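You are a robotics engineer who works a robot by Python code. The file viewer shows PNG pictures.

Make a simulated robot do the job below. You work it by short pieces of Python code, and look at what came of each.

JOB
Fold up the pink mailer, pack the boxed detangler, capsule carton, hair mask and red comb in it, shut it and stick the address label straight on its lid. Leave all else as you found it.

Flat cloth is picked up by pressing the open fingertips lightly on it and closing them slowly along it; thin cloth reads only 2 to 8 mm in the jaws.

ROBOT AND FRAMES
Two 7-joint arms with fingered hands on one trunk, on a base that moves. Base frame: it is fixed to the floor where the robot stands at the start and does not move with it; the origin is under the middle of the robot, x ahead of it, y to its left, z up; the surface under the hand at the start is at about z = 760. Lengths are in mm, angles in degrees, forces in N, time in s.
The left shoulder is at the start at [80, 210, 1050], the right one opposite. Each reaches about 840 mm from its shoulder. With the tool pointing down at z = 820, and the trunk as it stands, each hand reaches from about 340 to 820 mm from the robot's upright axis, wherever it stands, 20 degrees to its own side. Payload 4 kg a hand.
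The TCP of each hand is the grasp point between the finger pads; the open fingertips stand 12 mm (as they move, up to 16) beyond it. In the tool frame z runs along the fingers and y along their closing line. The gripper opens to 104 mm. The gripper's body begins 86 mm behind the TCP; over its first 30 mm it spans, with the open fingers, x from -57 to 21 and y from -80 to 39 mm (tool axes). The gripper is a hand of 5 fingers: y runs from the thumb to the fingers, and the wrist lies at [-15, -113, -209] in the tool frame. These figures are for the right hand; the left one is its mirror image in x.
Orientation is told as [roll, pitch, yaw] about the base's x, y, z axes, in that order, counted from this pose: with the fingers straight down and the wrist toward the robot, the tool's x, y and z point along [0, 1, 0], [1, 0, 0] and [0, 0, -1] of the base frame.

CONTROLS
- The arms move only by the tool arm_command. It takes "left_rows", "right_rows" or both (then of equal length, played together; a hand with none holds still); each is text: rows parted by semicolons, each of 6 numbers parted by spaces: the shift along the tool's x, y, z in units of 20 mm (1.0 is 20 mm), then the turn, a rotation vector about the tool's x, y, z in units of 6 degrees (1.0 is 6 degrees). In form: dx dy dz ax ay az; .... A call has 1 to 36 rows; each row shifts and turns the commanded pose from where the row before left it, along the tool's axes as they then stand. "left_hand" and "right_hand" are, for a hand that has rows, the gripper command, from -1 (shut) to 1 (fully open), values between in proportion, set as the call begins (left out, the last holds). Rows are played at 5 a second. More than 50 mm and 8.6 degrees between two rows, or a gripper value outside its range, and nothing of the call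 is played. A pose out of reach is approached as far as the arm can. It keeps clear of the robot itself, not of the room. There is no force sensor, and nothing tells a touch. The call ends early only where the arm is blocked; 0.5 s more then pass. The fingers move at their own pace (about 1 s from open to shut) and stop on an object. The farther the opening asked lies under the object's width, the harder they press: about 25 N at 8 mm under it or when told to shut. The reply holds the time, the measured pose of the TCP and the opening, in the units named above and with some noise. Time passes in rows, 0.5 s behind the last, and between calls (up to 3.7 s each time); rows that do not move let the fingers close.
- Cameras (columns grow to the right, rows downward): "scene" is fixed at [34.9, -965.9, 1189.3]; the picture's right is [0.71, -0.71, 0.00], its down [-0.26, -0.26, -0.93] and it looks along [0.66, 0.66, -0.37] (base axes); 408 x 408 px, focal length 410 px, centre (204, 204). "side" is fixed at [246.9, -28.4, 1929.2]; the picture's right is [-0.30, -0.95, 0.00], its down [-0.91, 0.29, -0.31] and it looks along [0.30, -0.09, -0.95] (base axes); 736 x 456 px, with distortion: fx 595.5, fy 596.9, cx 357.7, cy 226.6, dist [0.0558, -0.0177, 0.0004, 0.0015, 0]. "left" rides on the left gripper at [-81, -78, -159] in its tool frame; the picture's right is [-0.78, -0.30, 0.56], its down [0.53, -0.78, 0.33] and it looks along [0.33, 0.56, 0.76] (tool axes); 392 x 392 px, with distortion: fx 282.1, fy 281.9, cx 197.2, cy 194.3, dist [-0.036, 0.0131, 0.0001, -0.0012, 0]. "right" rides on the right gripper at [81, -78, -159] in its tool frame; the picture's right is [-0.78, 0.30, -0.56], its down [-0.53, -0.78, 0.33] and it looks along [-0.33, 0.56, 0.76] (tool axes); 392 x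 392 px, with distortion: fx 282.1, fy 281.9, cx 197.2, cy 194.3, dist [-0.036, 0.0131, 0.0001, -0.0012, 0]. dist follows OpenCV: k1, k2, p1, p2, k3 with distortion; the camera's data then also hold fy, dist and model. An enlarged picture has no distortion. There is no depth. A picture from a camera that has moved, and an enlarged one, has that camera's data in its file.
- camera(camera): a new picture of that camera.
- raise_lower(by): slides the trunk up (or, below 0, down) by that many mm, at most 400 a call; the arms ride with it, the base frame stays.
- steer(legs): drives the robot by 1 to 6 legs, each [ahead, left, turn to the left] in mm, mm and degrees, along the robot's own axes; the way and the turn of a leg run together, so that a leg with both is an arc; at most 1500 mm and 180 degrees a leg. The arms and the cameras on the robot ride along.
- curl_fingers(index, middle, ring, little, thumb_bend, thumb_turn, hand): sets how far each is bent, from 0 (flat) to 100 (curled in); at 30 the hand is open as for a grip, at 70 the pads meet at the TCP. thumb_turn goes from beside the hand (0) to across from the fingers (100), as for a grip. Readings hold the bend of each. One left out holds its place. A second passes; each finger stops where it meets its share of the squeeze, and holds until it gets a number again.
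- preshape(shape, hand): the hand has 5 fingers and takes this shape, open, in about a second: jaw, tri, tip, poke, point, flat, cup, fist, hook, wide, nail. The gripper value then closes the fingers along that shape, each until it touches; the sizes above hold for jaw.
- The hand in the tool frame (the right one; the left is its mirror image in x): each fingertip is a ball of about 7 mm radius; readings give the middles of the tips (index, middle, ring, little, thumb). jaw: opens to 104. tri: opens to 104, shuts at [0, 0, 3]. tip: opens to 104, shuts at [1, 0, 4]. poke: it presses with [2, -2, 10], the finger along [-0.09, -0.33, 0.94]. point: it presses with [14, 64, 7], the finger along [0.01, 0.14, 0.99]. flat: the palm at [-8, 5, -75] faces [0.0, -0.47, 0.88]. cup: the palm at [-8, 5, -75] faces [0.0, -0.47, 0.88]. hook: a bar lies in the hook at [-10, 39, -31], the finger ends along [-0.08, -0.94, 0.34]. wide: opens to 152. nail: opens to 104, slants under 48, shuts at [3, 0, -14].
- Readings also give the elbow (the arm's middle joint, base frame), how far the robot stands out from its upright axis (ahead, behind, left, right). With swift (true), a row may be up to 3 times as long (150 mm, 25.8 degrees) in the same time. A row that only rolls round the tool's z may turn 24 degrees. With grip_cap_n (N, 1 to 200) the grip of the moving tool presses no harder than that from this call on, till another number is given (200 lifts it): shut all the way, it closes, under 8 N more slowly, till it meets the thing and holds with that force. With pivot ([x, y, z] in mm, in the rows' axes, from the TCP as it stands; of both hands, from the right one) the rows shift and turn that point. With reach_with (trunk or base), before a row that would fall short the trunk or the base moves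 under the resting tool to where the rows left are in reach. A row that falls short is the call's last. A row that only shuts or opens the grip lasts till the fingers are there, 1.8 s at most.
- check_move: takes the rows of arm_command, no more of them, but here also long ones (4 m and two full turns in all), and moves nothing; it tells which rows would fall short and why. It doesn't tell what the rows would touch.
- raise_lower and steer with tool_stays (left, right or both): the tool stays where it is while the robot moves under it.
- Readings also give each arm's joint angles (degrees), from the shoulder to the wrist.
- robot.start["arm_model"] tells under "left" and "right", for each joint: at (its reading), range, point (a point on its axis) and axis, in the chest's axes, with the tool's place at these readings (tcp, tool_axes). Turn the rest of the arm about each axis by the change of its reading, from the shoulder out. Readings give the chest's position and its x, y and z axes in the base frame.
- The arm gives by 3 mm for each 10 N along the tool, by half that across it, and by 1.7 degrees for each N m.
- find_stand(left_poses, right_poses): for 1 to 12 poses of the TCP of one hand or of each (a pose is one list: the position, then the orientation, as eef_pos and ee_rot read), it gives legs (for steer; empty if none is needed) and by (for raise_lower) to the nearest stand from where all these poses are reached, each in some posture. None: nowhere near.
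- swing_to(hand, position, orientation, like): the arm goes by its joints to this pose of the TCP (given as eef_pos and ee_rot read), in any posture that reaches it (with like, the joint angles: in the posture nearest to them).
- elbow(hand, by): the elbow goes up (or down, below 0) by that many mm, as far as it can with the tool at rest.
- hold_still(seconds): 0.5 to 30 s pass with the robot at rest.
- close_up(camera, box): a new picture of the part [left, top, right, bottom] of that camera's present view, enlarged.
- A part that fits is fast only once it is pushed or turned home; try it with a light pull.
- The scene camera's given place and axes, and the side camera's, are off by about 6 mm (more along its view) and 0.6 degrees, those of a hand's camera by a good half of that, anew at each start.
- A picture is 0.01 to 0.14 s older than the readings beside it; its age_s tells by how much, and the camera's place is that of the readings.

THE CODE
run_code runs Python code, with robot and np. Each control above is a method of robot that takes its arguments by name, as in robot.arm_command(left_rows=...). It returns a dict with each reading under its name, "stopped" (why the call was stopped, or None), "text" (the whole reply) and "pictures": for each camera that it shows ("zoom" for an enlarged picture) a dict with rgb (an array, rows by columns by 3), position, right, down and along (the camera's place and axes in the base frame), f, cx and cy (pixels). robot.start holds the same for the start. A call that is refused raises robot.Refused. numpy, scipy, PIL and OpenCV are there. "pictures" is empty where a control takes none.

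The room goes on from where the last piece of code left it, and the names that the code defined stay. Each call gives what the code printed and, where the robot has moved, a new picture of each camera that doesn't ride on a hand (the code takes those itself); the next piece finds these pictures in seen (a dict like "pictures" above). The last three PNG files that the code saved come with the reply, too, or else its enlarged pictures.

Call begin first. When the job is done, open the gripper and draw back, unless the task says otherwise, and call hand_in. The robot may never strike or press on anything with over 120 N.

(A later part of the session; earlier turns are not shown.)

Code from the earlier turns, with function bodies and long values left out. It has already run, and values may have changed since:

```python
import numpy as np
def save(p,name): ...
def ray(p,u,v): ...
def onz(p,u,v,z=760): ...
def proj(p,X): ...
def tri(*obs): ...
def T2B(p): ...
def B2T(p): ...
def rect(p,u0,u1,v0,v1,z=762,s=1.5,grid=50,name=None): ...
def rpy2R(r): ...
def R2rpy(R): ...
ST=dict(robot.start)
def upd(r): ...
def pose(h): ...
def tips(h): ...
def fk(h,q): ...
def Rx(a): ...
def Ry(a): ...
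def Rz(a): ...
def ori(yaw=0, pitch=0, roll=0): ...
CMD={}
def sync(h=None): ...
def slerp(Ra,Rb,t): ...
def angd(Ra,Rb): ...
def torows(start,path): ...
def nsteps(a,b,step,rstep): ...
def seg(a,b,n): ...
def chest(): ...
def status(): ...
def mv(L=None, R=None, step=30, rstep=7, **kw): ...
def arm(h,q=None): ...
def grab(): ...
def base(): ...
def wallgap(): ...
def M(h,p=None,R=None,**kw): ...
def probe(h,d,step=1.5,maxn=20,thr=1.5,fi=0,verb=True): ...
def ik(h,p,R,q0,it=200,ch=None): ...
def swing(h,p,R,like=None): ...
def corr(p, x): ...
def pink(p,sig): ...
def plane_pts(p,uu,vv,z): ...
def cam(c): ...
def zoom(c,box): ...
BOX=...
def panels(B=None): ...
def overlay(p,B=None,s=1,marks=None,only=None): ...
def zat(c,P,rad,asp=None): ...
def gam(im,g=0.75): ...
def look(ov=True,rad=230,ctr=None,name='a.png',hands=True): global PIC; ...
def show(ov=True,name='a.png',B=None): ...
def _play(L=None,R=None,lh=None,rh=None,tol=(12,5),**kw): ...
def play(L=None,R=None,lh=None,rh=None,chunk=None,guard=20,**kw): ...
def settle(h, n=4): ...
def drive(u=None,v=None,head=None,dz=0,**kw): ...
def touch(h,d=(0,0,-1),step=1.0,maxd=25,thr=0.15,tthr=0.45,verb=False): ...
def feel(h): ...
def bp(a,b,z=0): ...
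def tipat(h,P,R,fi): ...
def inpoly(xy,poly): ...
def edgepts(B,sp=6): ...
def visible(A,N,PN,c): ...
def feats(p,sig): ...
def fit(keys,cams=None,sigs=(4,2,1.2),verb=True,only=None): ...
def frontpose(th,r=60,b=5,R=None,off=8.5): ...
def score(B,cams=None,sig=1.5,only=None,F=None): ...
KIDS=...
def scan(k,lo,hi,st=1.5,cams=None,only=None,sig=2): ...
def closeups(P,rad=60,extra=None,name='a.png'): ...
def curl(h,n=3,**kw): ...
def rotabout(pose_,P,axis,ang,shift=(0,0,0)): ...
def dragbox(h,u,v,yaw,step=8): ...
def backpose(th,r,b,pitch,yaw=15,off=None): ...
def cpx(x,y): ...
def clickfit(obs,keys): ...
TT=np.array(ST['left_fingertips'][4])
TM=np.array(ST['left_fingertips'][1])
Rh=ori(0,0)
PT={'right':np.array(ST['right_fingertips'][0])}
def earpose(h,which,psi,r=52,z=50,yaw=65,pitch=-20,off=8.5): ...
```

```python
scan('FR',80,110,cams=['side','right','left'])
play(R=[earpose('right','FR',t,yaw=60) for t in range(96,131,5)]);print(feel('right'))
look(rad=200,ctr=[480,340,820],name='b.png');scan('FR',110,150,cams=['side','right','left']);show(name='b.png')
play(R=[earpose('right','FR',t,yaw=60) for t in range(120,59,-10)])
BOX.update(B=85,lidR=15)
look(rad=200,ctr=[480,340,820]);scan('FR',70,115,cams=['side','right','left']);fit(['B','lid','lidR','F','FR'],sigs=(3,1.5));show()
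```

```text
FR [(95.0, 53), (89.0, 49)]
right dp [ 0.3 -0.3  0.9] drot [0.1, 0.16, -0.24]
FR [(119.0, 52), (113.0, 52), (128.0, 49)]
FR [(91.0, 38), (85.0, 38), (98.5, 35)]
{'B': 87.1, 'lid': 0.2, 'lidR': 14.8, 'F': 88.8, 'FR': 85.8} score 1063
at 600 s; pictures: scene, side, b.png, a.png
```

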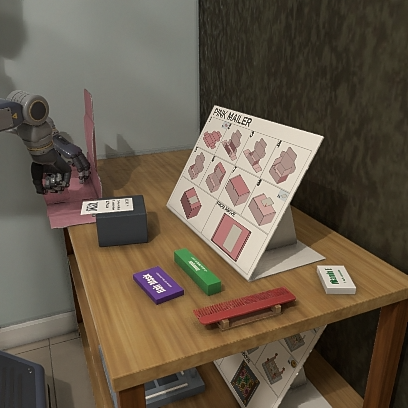

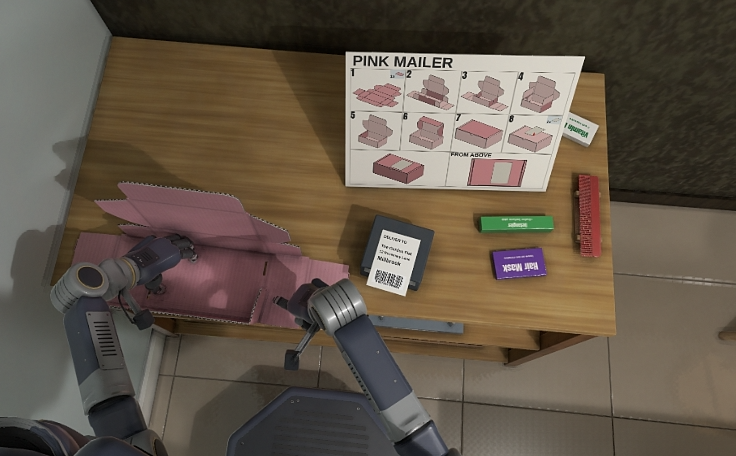

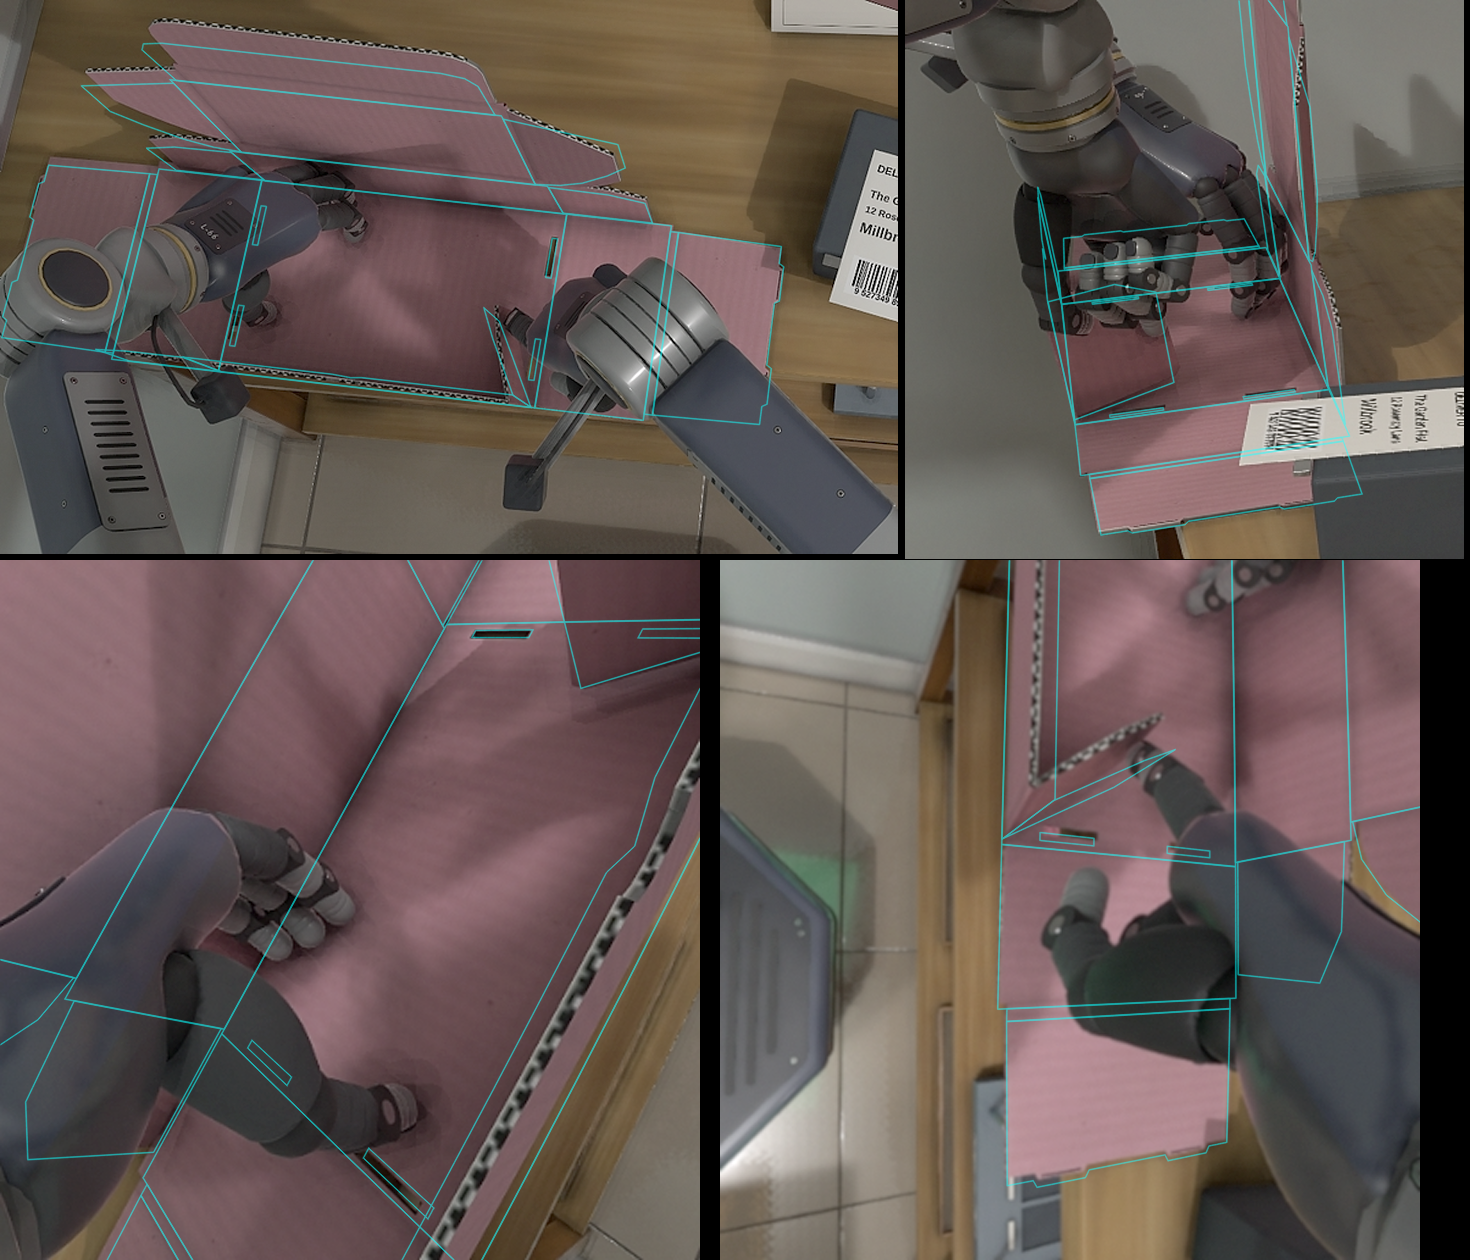

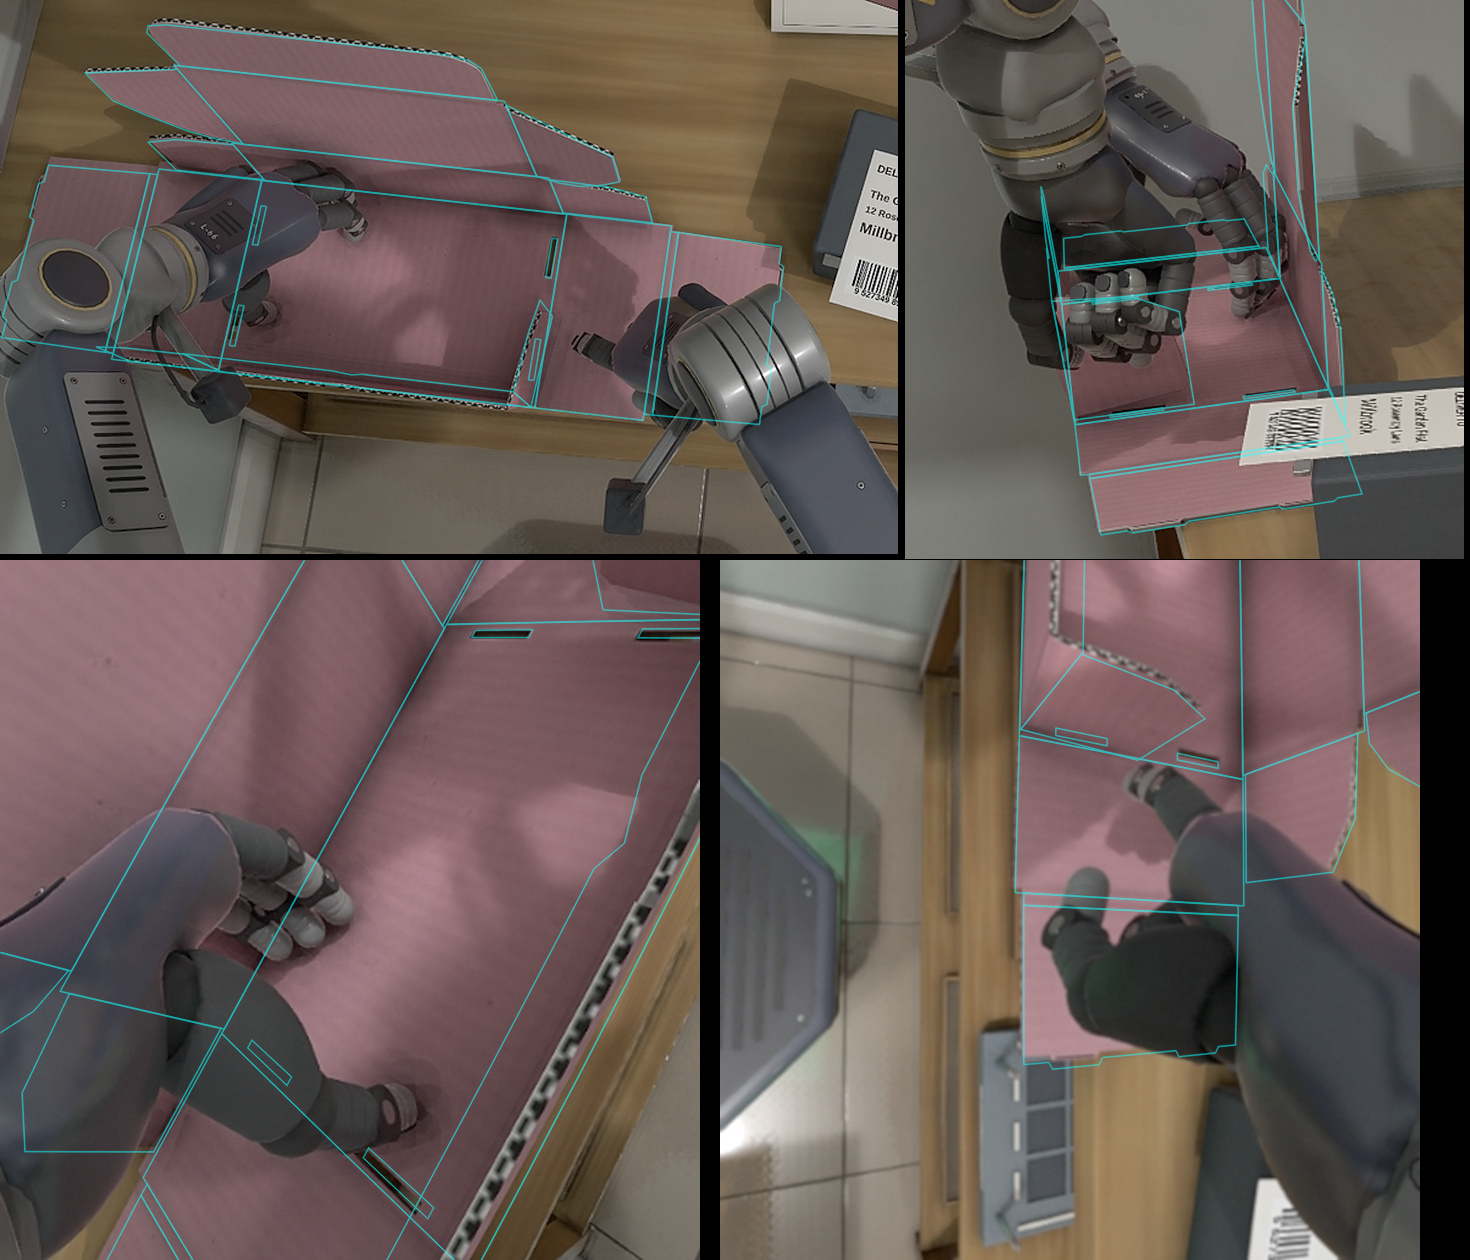

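```python
BOX['F']=78
mv(R=(CMD['right'][0]+[0,-15,70],None))
Rh=ori(15,0)
mv(R=tipat('right',bp(20,-162,165),Rh,PT['right']));status()
mv(R=tipat('right',bp(104,-160,160),Rh,PT['right']),step=8);print(feel('right'))
mv(R=tipat('right',bp(20,-162,165),Rh,PT['right']),step=12)
BOX.update(B=87,lid=-4,lidR=4)
look(rad=220,ctr=[500,360,850],name='b.png');fit(['B','lid','lidR','lidL'],sigs=(4,2),only=KIDS['B']);show(name='b.png')
Rh=ori(65,-20)
mv(R=tipat('right',bp(25,-198,120),Rh,PT['right']));mv(R=tipat('right',bp(35,-198,54),Rh,PT['right']))
mv(R=tipat('right',bp(94,-198,52),Rh,PT['right']),step=12);mv(R=tipat('right',bp(94,-166,48),Rh,PT['right']),step=10);status()
play(R=[earpose('right','BR',t,yaw=65,z=47) for t in range(-6,61,6)]);print(feel('right'))
BOX['BR']=60
look(rad=200,ctr=[480,340,820]);show()
```

```text
left p [488.6 454.1 775.4] err [ 2.  -0.4  8.1] 0.4 elb [ 145.3  378.4 1011.9] q [ 65   4 -35  77  39 -68 -77] gap 68.3
right p [406.  189.6 898.8] err [ 0.9 -0.2  0.5] 0.2 elb [ 106.8  -64.3 1013.4] q [  7  -7 -56 108 -25 -72  33] gap 51.1
right dp [ 1.6 -0.1 -0.3] drot [-0.03, 0.1, -0.1]
{'B': 90.2, 'lid': -7.7, 'lidR': 7.6, 'lidL': -5.8} score 566
left p [489.  454.1 775.4] err [ 2.4 -0.4  8.1] 0.4 elb [ 144.2  377.6 1013.2] q [ 65   4 -34  77  39 -68 -77] gap 68.9
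right p [539.3 125.4 815. ] err [-0.   0.4 -1.6] 0.3 elb [ 286.8  -75.8 1047.2] q [  5  30 -42  64  29 -73 -34] gap 51.0
right dp [-0.3  0.4 -0.8] drot [-0.06, 0.34, -0.17]
at 616 s; pictures: scene, side, b.png, a.png
```

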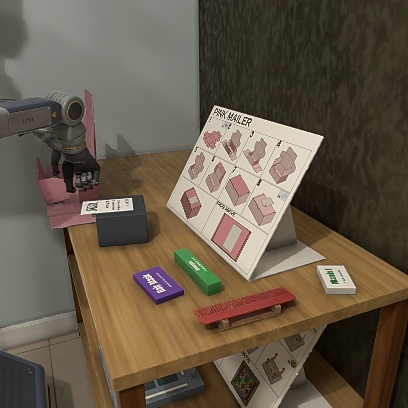

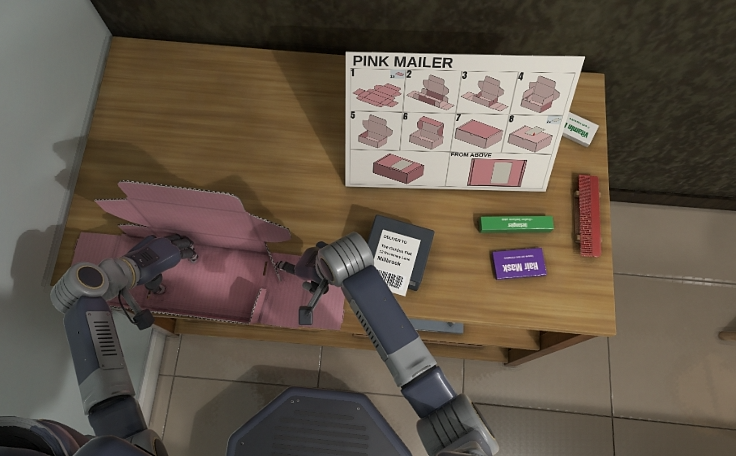

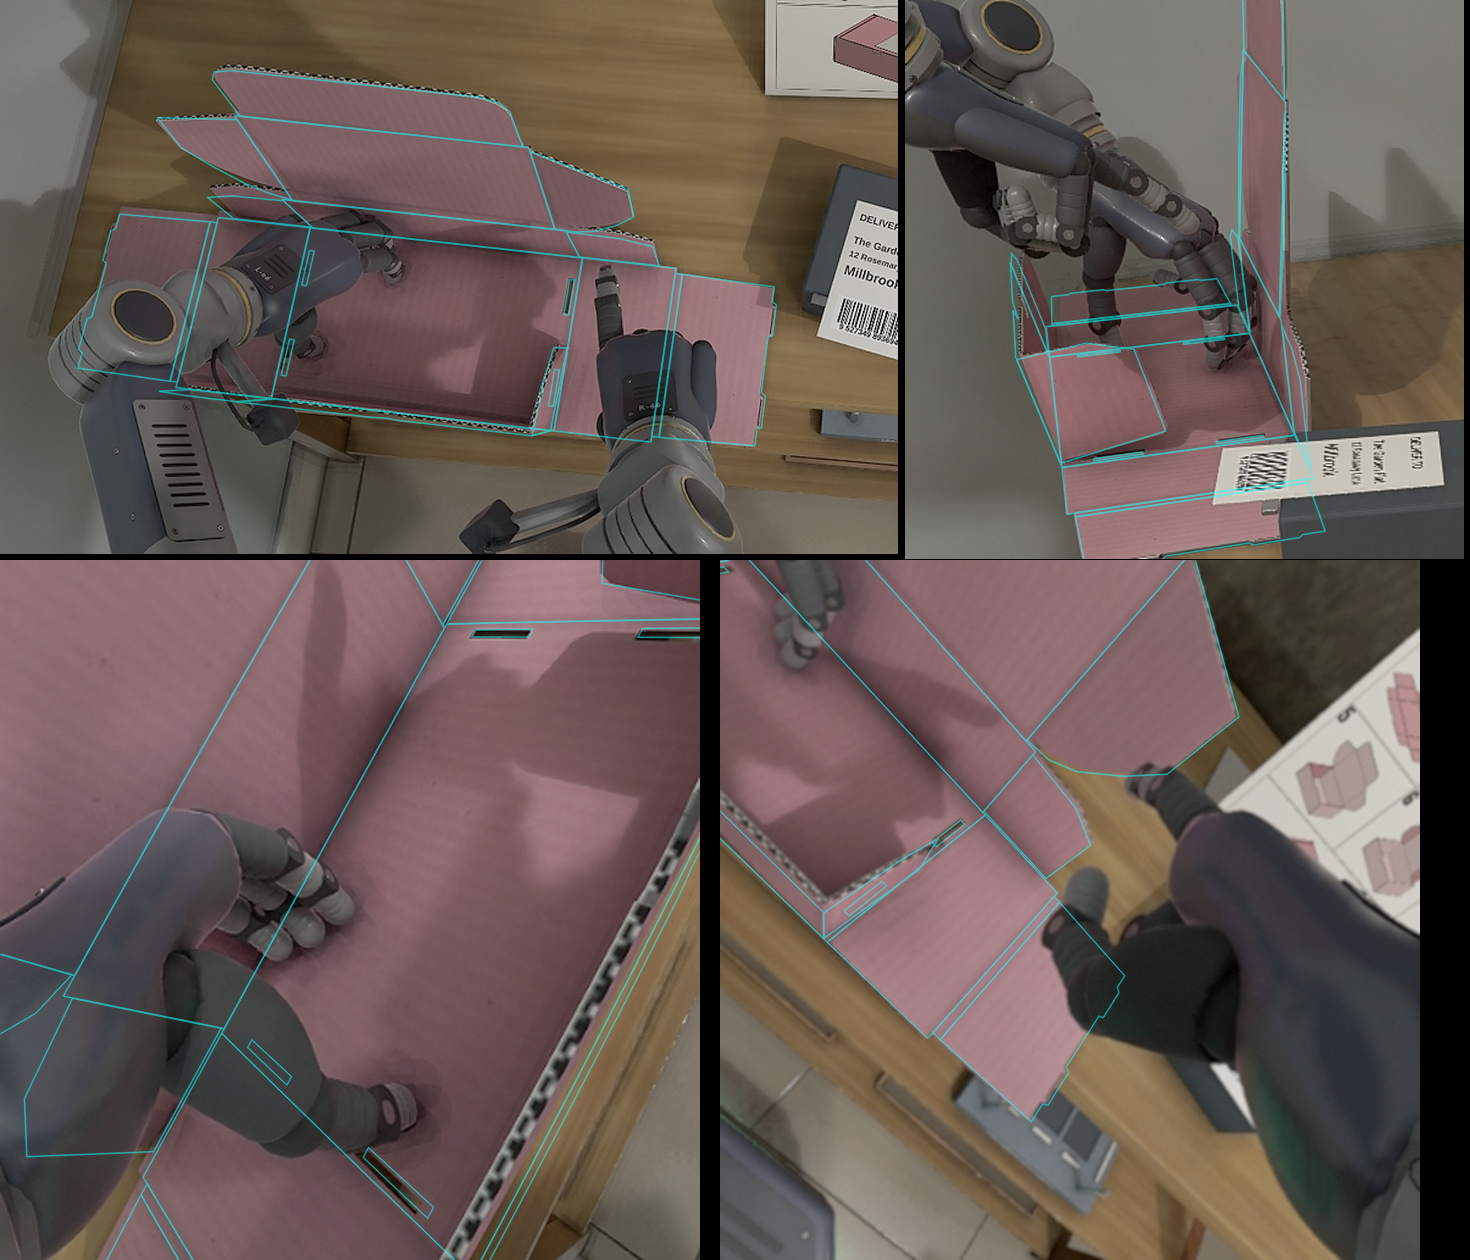

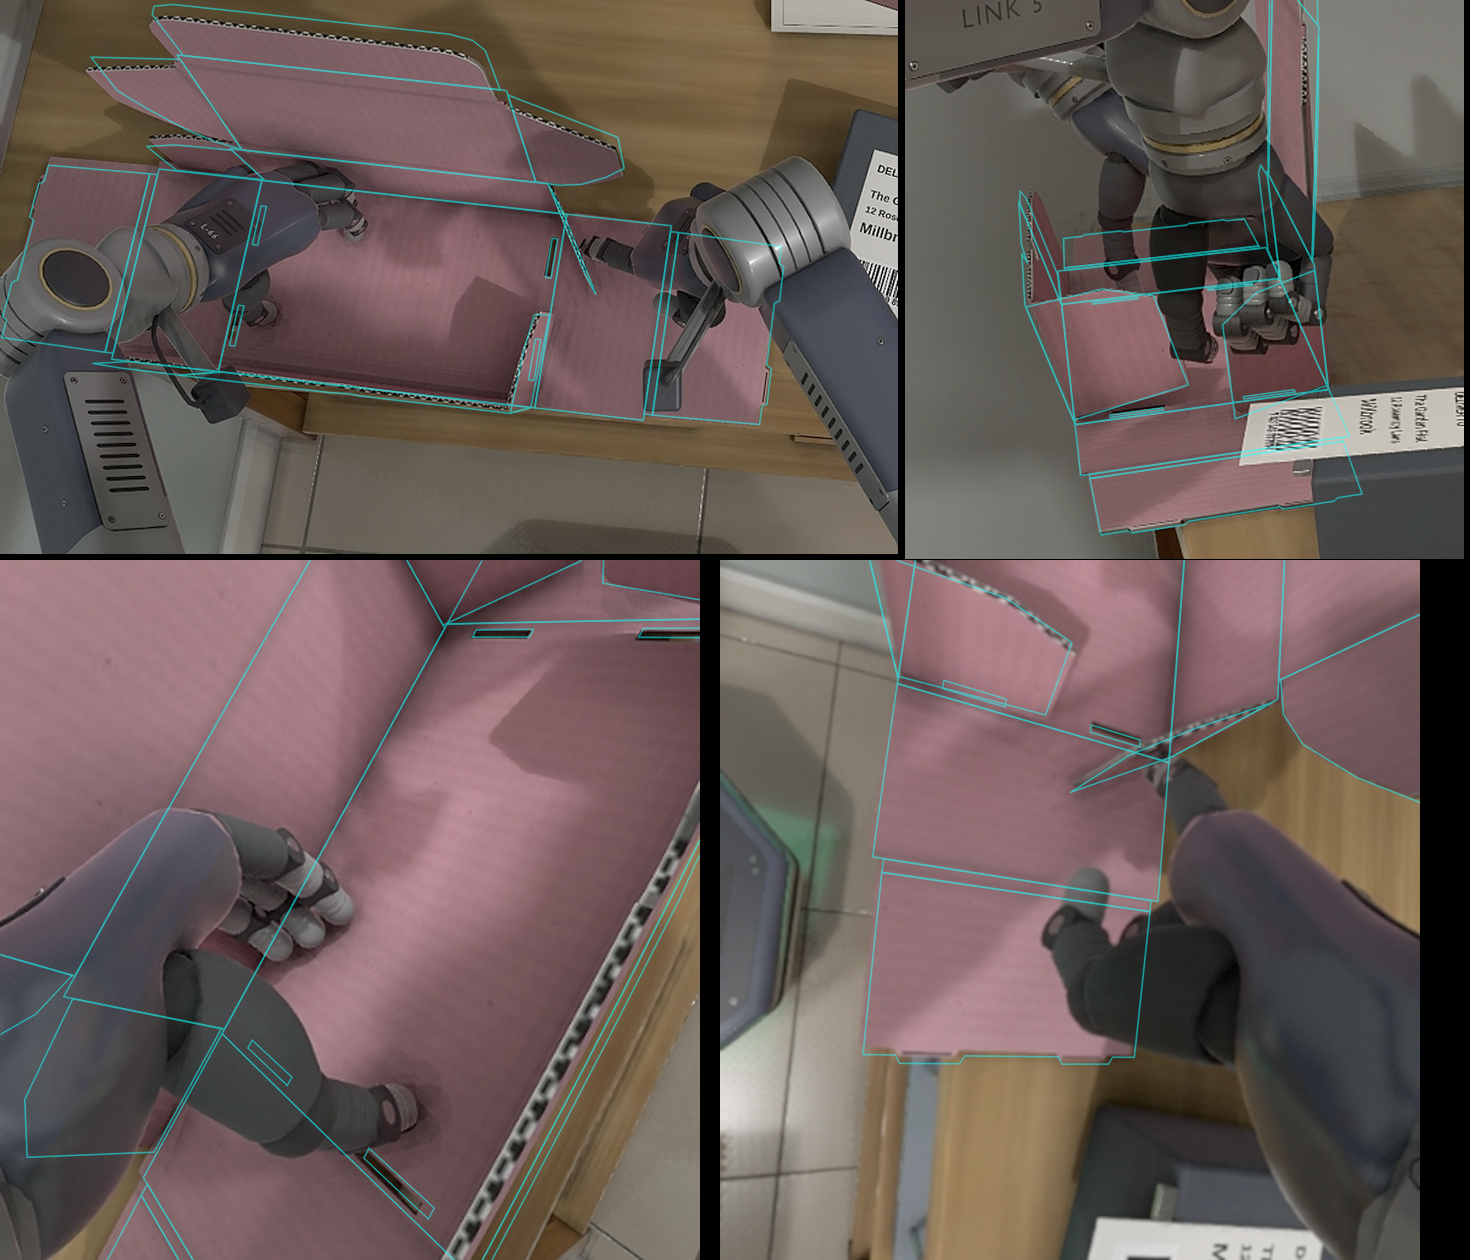

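```python
play(R=[earpose('right','BR',t,yaw=65,z=47) for t in range(66,139,6)]);print(feel('right'))
BOX['BR']=133
look(rad=180,ctr=[490,340,820],name='b.png')
mv(R=earpose('right','BR',70,yaw=65,z=47,r=50),step=10)
mv(R=earpose('right','FR',70,yaw=60,z=47,r=50),step=15)
play(R=[earpose('right','FR',t,yaw=60,z=45) for t in range(80,143,6)]);print(feel('right'))
mv(R=earpose('right','FR',75,yaw=60,z=45,r=55),step=10)
mv(R=(CMD['right'][0]+[0,-45,25],None))
BOX.update(BR=90,FR=92,F=80)
look(rad=180,ctr=[490,340,820]);fit(['B','lid','F','FR','BR'],sigs=(3,1.5));show()
```

```text
right dp [-1.   0.1 -1.6] drot [-0.15, 0.38, 0.03]
right dp [ 0.2  0.3 -0.7] drot [-0.04, 0.13, -0.3]
{'B': 87.5, 'lid': -2.6, 'F': 83.0, 'FR': 90.3, 'BR': 92.2} score 1070
at 628 s; pictures: scene, side, b.png, a.png
```

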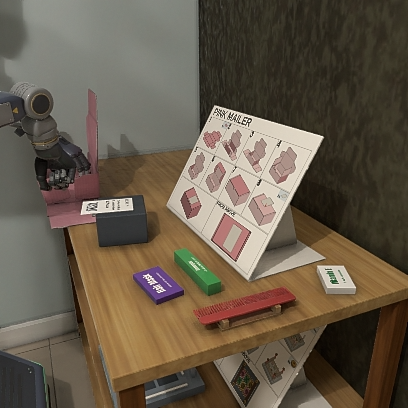

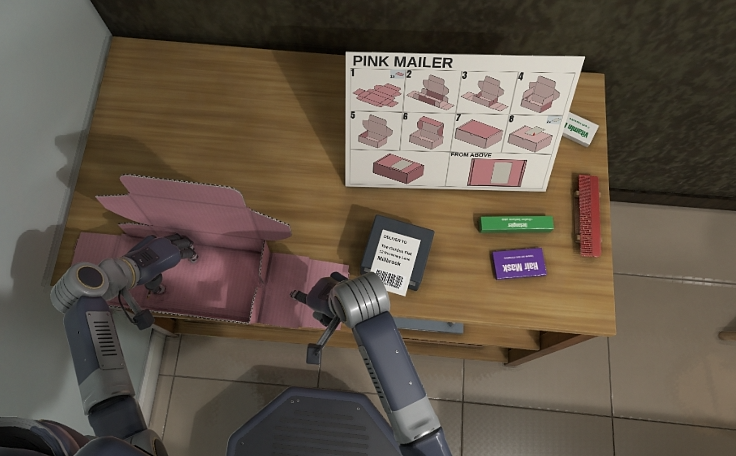

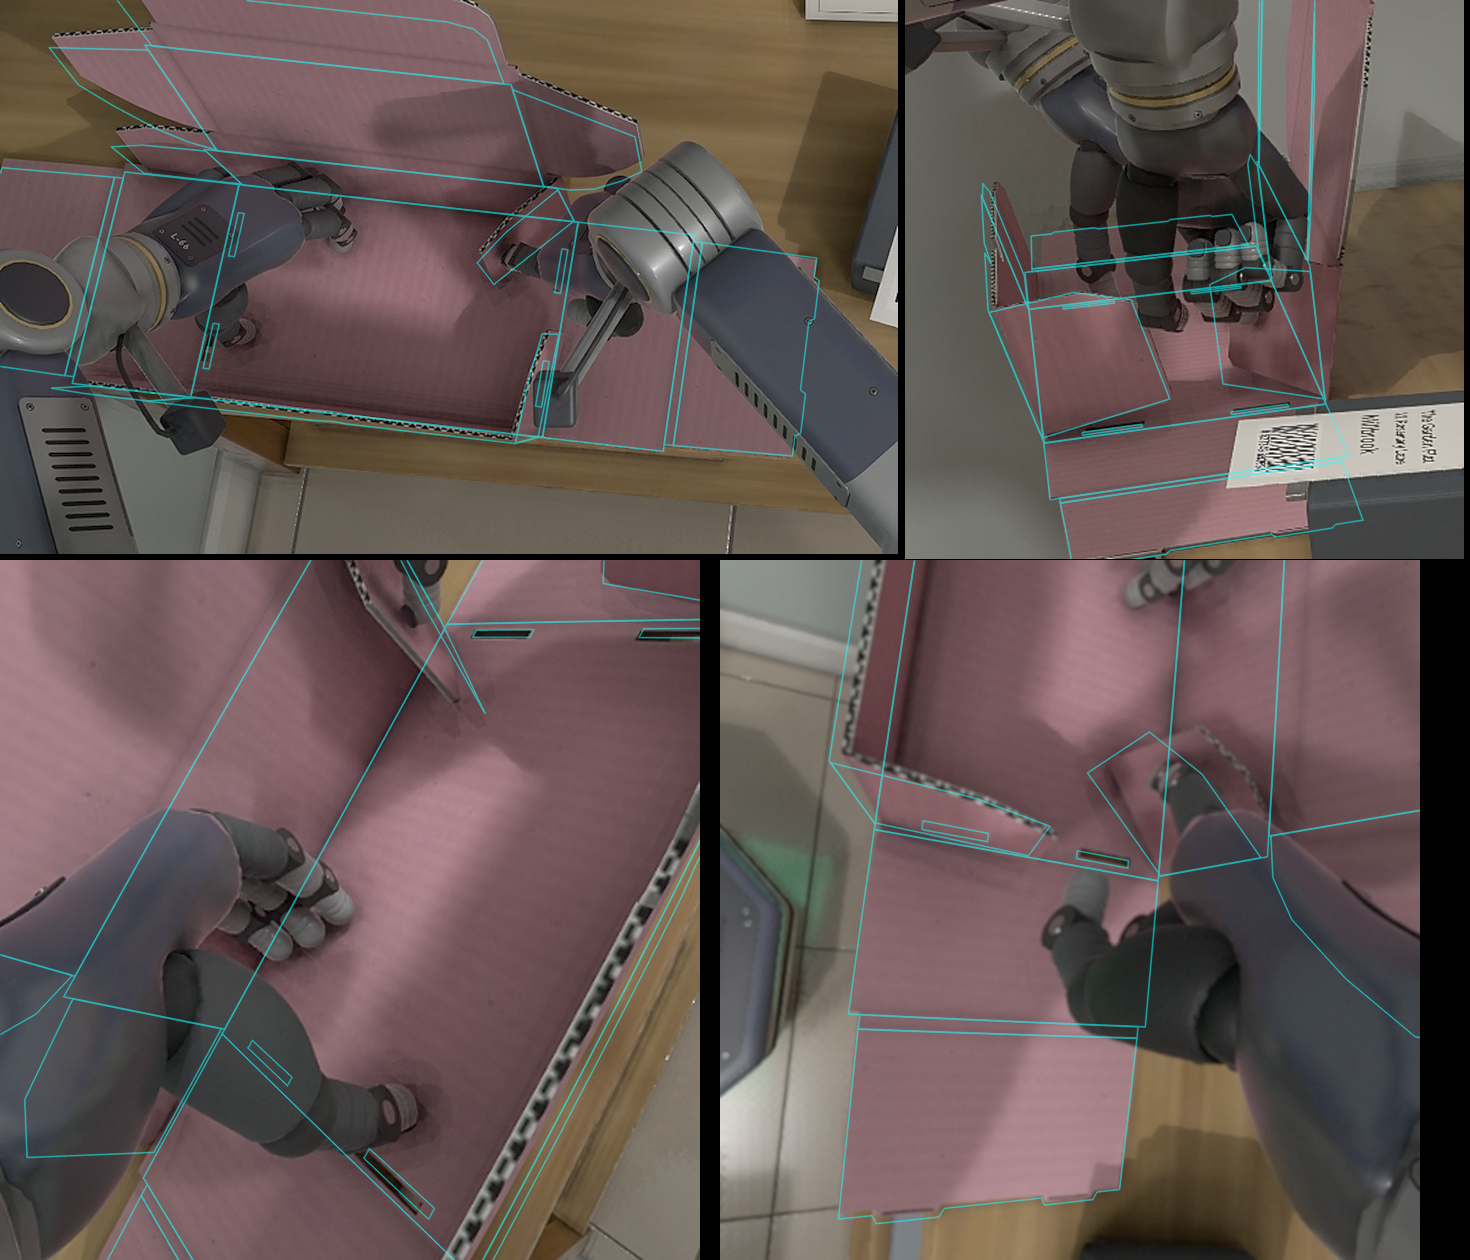

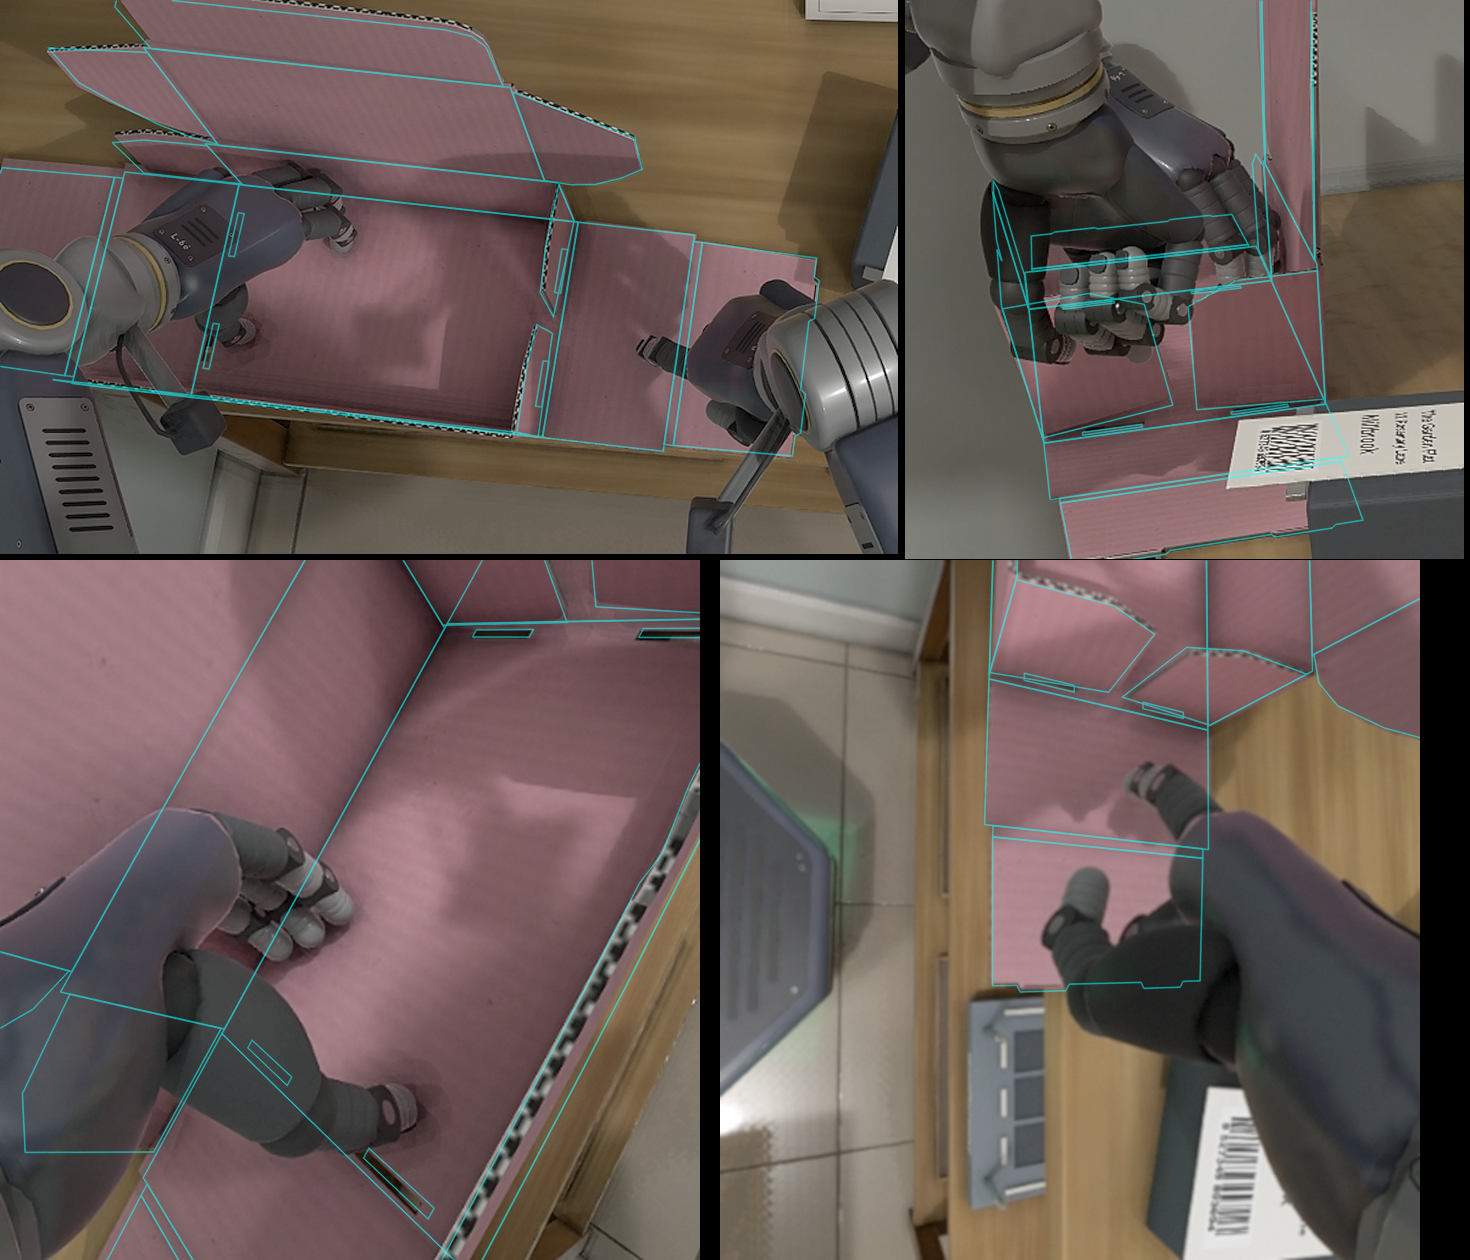

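```python
Rh=ori(40,-10)
mv(R=tipat('right',bp(-125,-170,85),Rh,PT['right']));mv(R=tipat('right',bp(-112,-85,52),Rh,PT['right']))
mv(R=tipat('right',bp(-77,-85,52),Rh,PT['right']),step=5);print(feel('right'))
mv(R=tipat('right',bp(-112,-85,52),Rh,PT['right']),step=8)
def sidept(sb,H1,phi,rho,a,off=8.5):
    e=lambda t:np.array([-np.cos(np.radians(t)),np.sin(np.radians(t))])
    al=H1+phi;Q=78.5*e(H1)+6*e(H1+phi/2)+rho*e(al)+off*np.array([-np.sin(np.radians(al)),-np.cos(np.radians(al))])
    return bp(a,sb*(115.5-Q[0]),1.3+Q[1])
def sidepose(h,H1,phi,rho,a,yaw,pitch,off3=None):
    sb=-1 if h=='right' else 1
    return tipat(h,sidept(sb,H1,phi,rho,a),ori(BOX['yaw']-sb*yaw,pitch),PT[h] if off3 is None else off3)
mv(R=tipat('right',bp(-120,-260,60),ori(50,10),PT['right']));status()
mv(R=tipat('right',bp(-100,-265,-16),ori(50,20),PT['right']));status();print(settle('right'))
mv(R=tipat('right',bp(-50,-243,-16),ori(50,20),PT['right']),step=8);print(feel('right'),tips('right')[0])
BOX['F']=89
look(rad=180,ctr=[470,300,800]);fit(['F','FR'],sigs=(2,1.2));show()
```

```text
right dp [ 0.4  1.1 -0.2] drot [-0.27, 0.17, 0.12]
left p [488.5 454.2 775.5] err [ 1.9 -0.3  8.2] 0.4 elb [ 145.9  378.2 1013.2] q [ 65   4 -35  77  39 -68 -77] gap 68.6
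right p [305.6  54.1 776.7] err [-0.6  2.   0.1] 0.5 elb [ -15.5 -188.7 1105.4] q [-40 -42  12  99  62 -22 -66] gap 51.4
left p [488.7 454.2 775.5] err [ 2.1 -0.3  8.2] 0.4 elb [ 145.9  379.5 1011.4] q [ 65   4 -34  77  39 -68 -77] gap 68.6
right p [331.7  55.5 684.6] err [-0.2  1.7 -0.6] 0.1 elb [  17.7 -125.6 1054.6] q [ -30  -27   16   67  112  -35 -129] gap 51.4
[-1.3  0.6  0.6]
right dp [-0.5  0.7 -0.4] drot [0.06, 0.07, 0.13] [424.3 146.7 741.4]
{'F': 93.2, 'FR': 91.2} score 1021
at 642 s; pictures: scene, side, a.png
```

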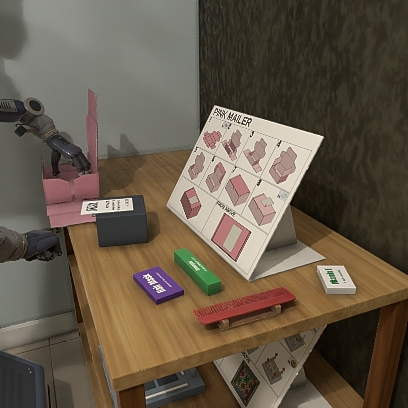

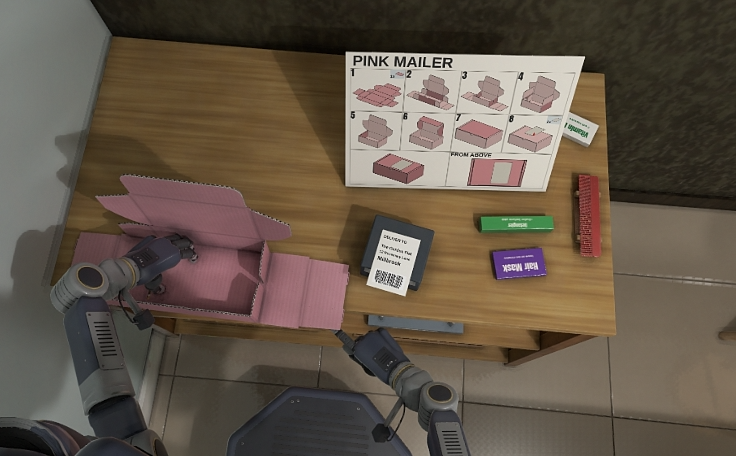

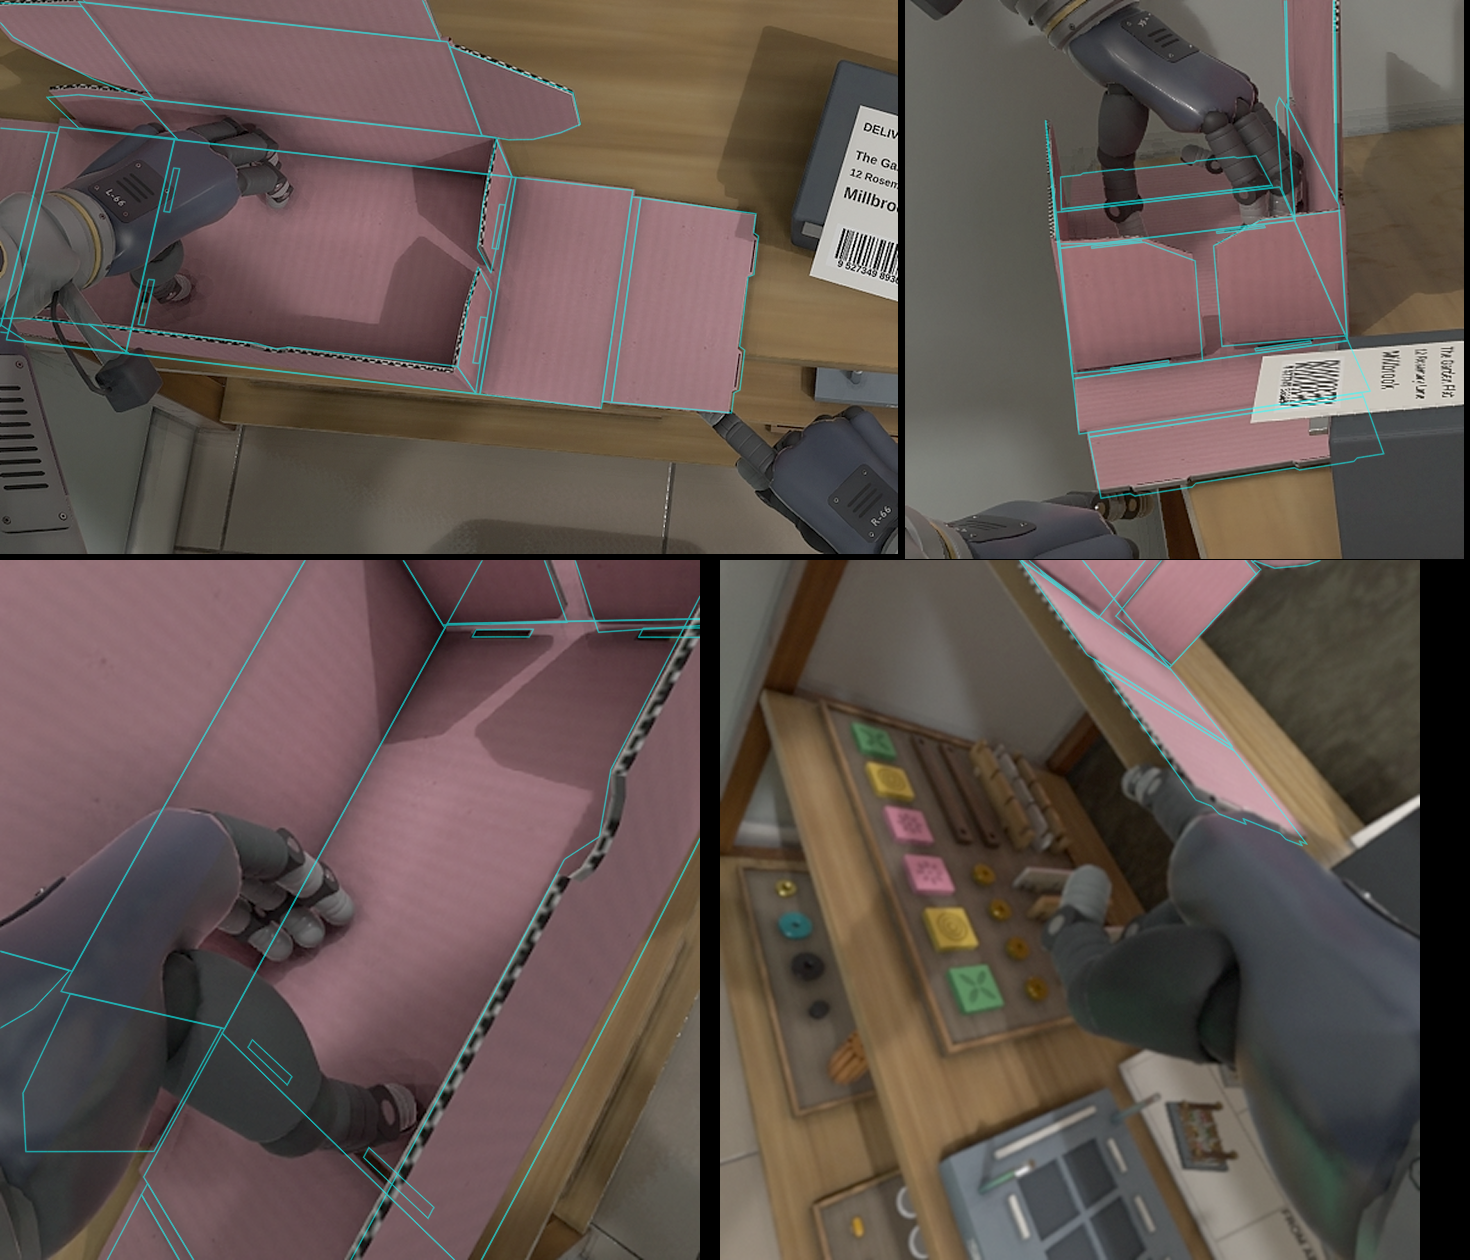

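```python
path=[]
for H in np.arange(-2,71,4.):
    ph=np.clip(H*0.5,0,16)
    path.append(sidepose('right',H,ph,45+H*0.1,-50+min(max(H-8,0),30)*0.6,50,20-max(H,0)*0.25))
play(R=path);print(feel('right'),feel('left'));status()
BOX.update(R=70,R2=8,R3=8)
look(rad=180,ctr=[470,300,830]);show()
```

```text
right dp [ 1.3  1.1 -0.7] drot [-0.1, 0.35, -0.16] left dp [ 2.2 -0.3  8.1] drot [0.21, -0.39, 0.0]
left p [488.8 454.2 775.4] err [ 2.2 -0.3  8.1] 0.4 elb [ 146.8  377.7 1013.6] q [ 65   4 -35  77  39 -68 -77] gap 68.7
right p [392.6 153.4 860.5] err [ 1.3  1.1 -0.7] 0.4 elb [  75.8 -115.5 1029.2] q [-40 -15   7 108  14 -56 -19] gap 52.8
at 646 s; pictures: scene, side, a.png
```

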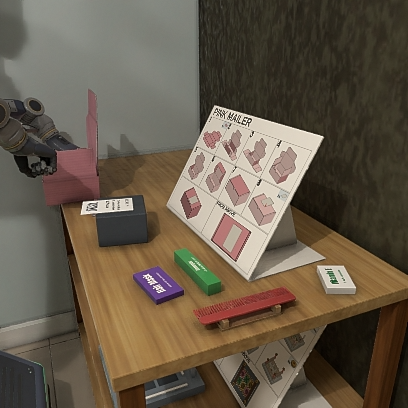

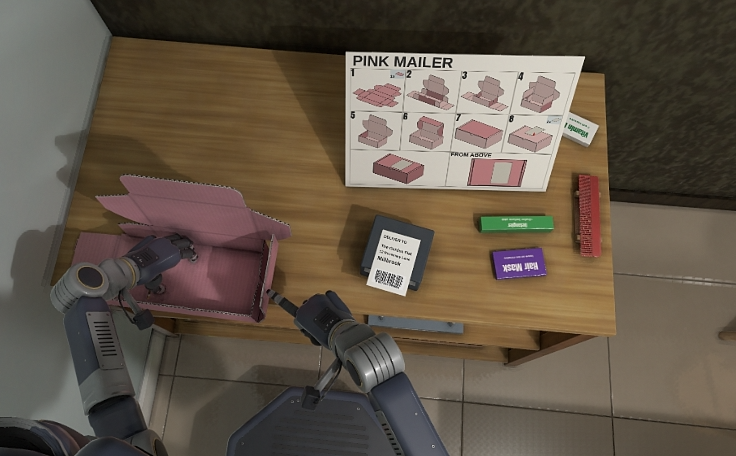

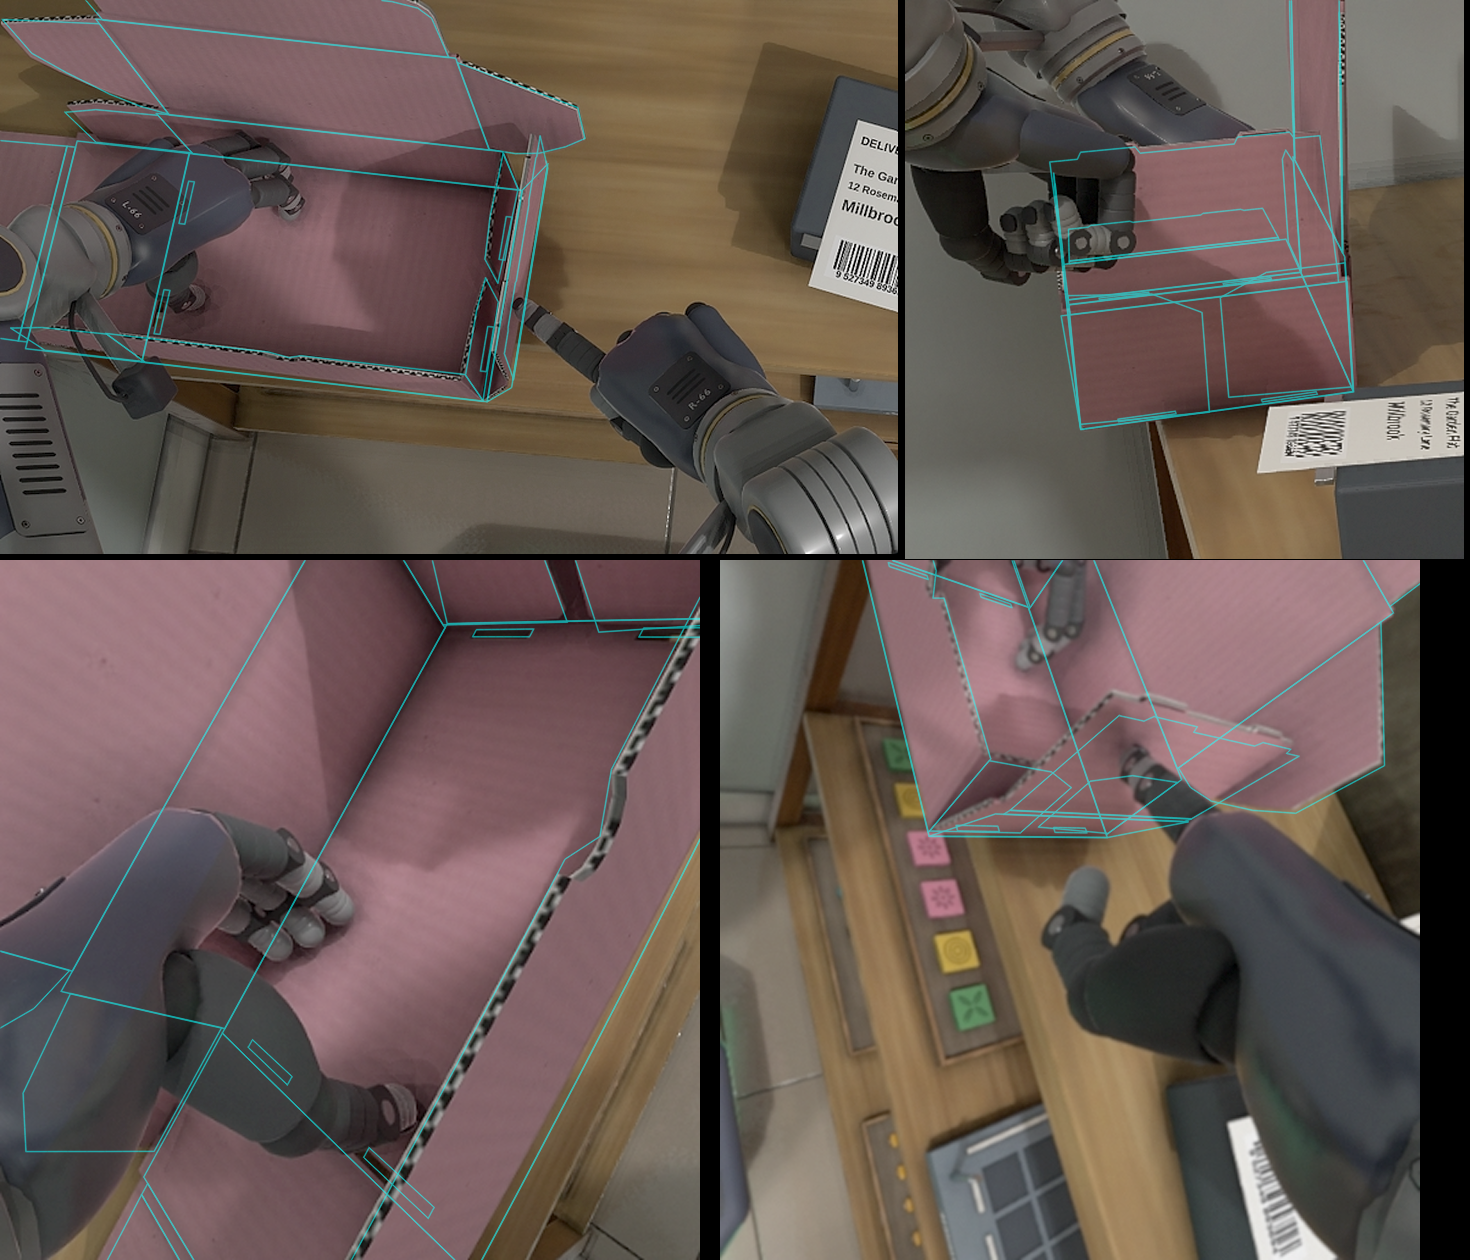

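```python
path=[sidepose('right',H,ph,53,-30,52,p) for H,ph,p in [(74,17,2),(78,18,1),(82,19,0),(86,20,-1),(90,22,-2),(90,28,-3),(90,35,-4),(90,42,-5),(90,49,-6),(90,56,-7),(90,62,-8)]]
play(R=path);print(feel('right'),feel('left'))
BOX.update(R=90,R2=31,R3=31)
look(rad=170,ctr=[470,320,830]);fit(['R','R2','R3'],sigs=(3,1.5),only=['R','R3']);show()
```

```text
right dp [-0.7  0.5 -1. ] drot [-0.05, -0.22, -0.44] left dp [ 2.2 -0.2  8.1] drot [0.13, -0.34, 0.0]
{'R': 90.1, 'R2': 42.9, 'R3': 9.2} score 178
at 649 s; pictures: scene, side, a.png
```

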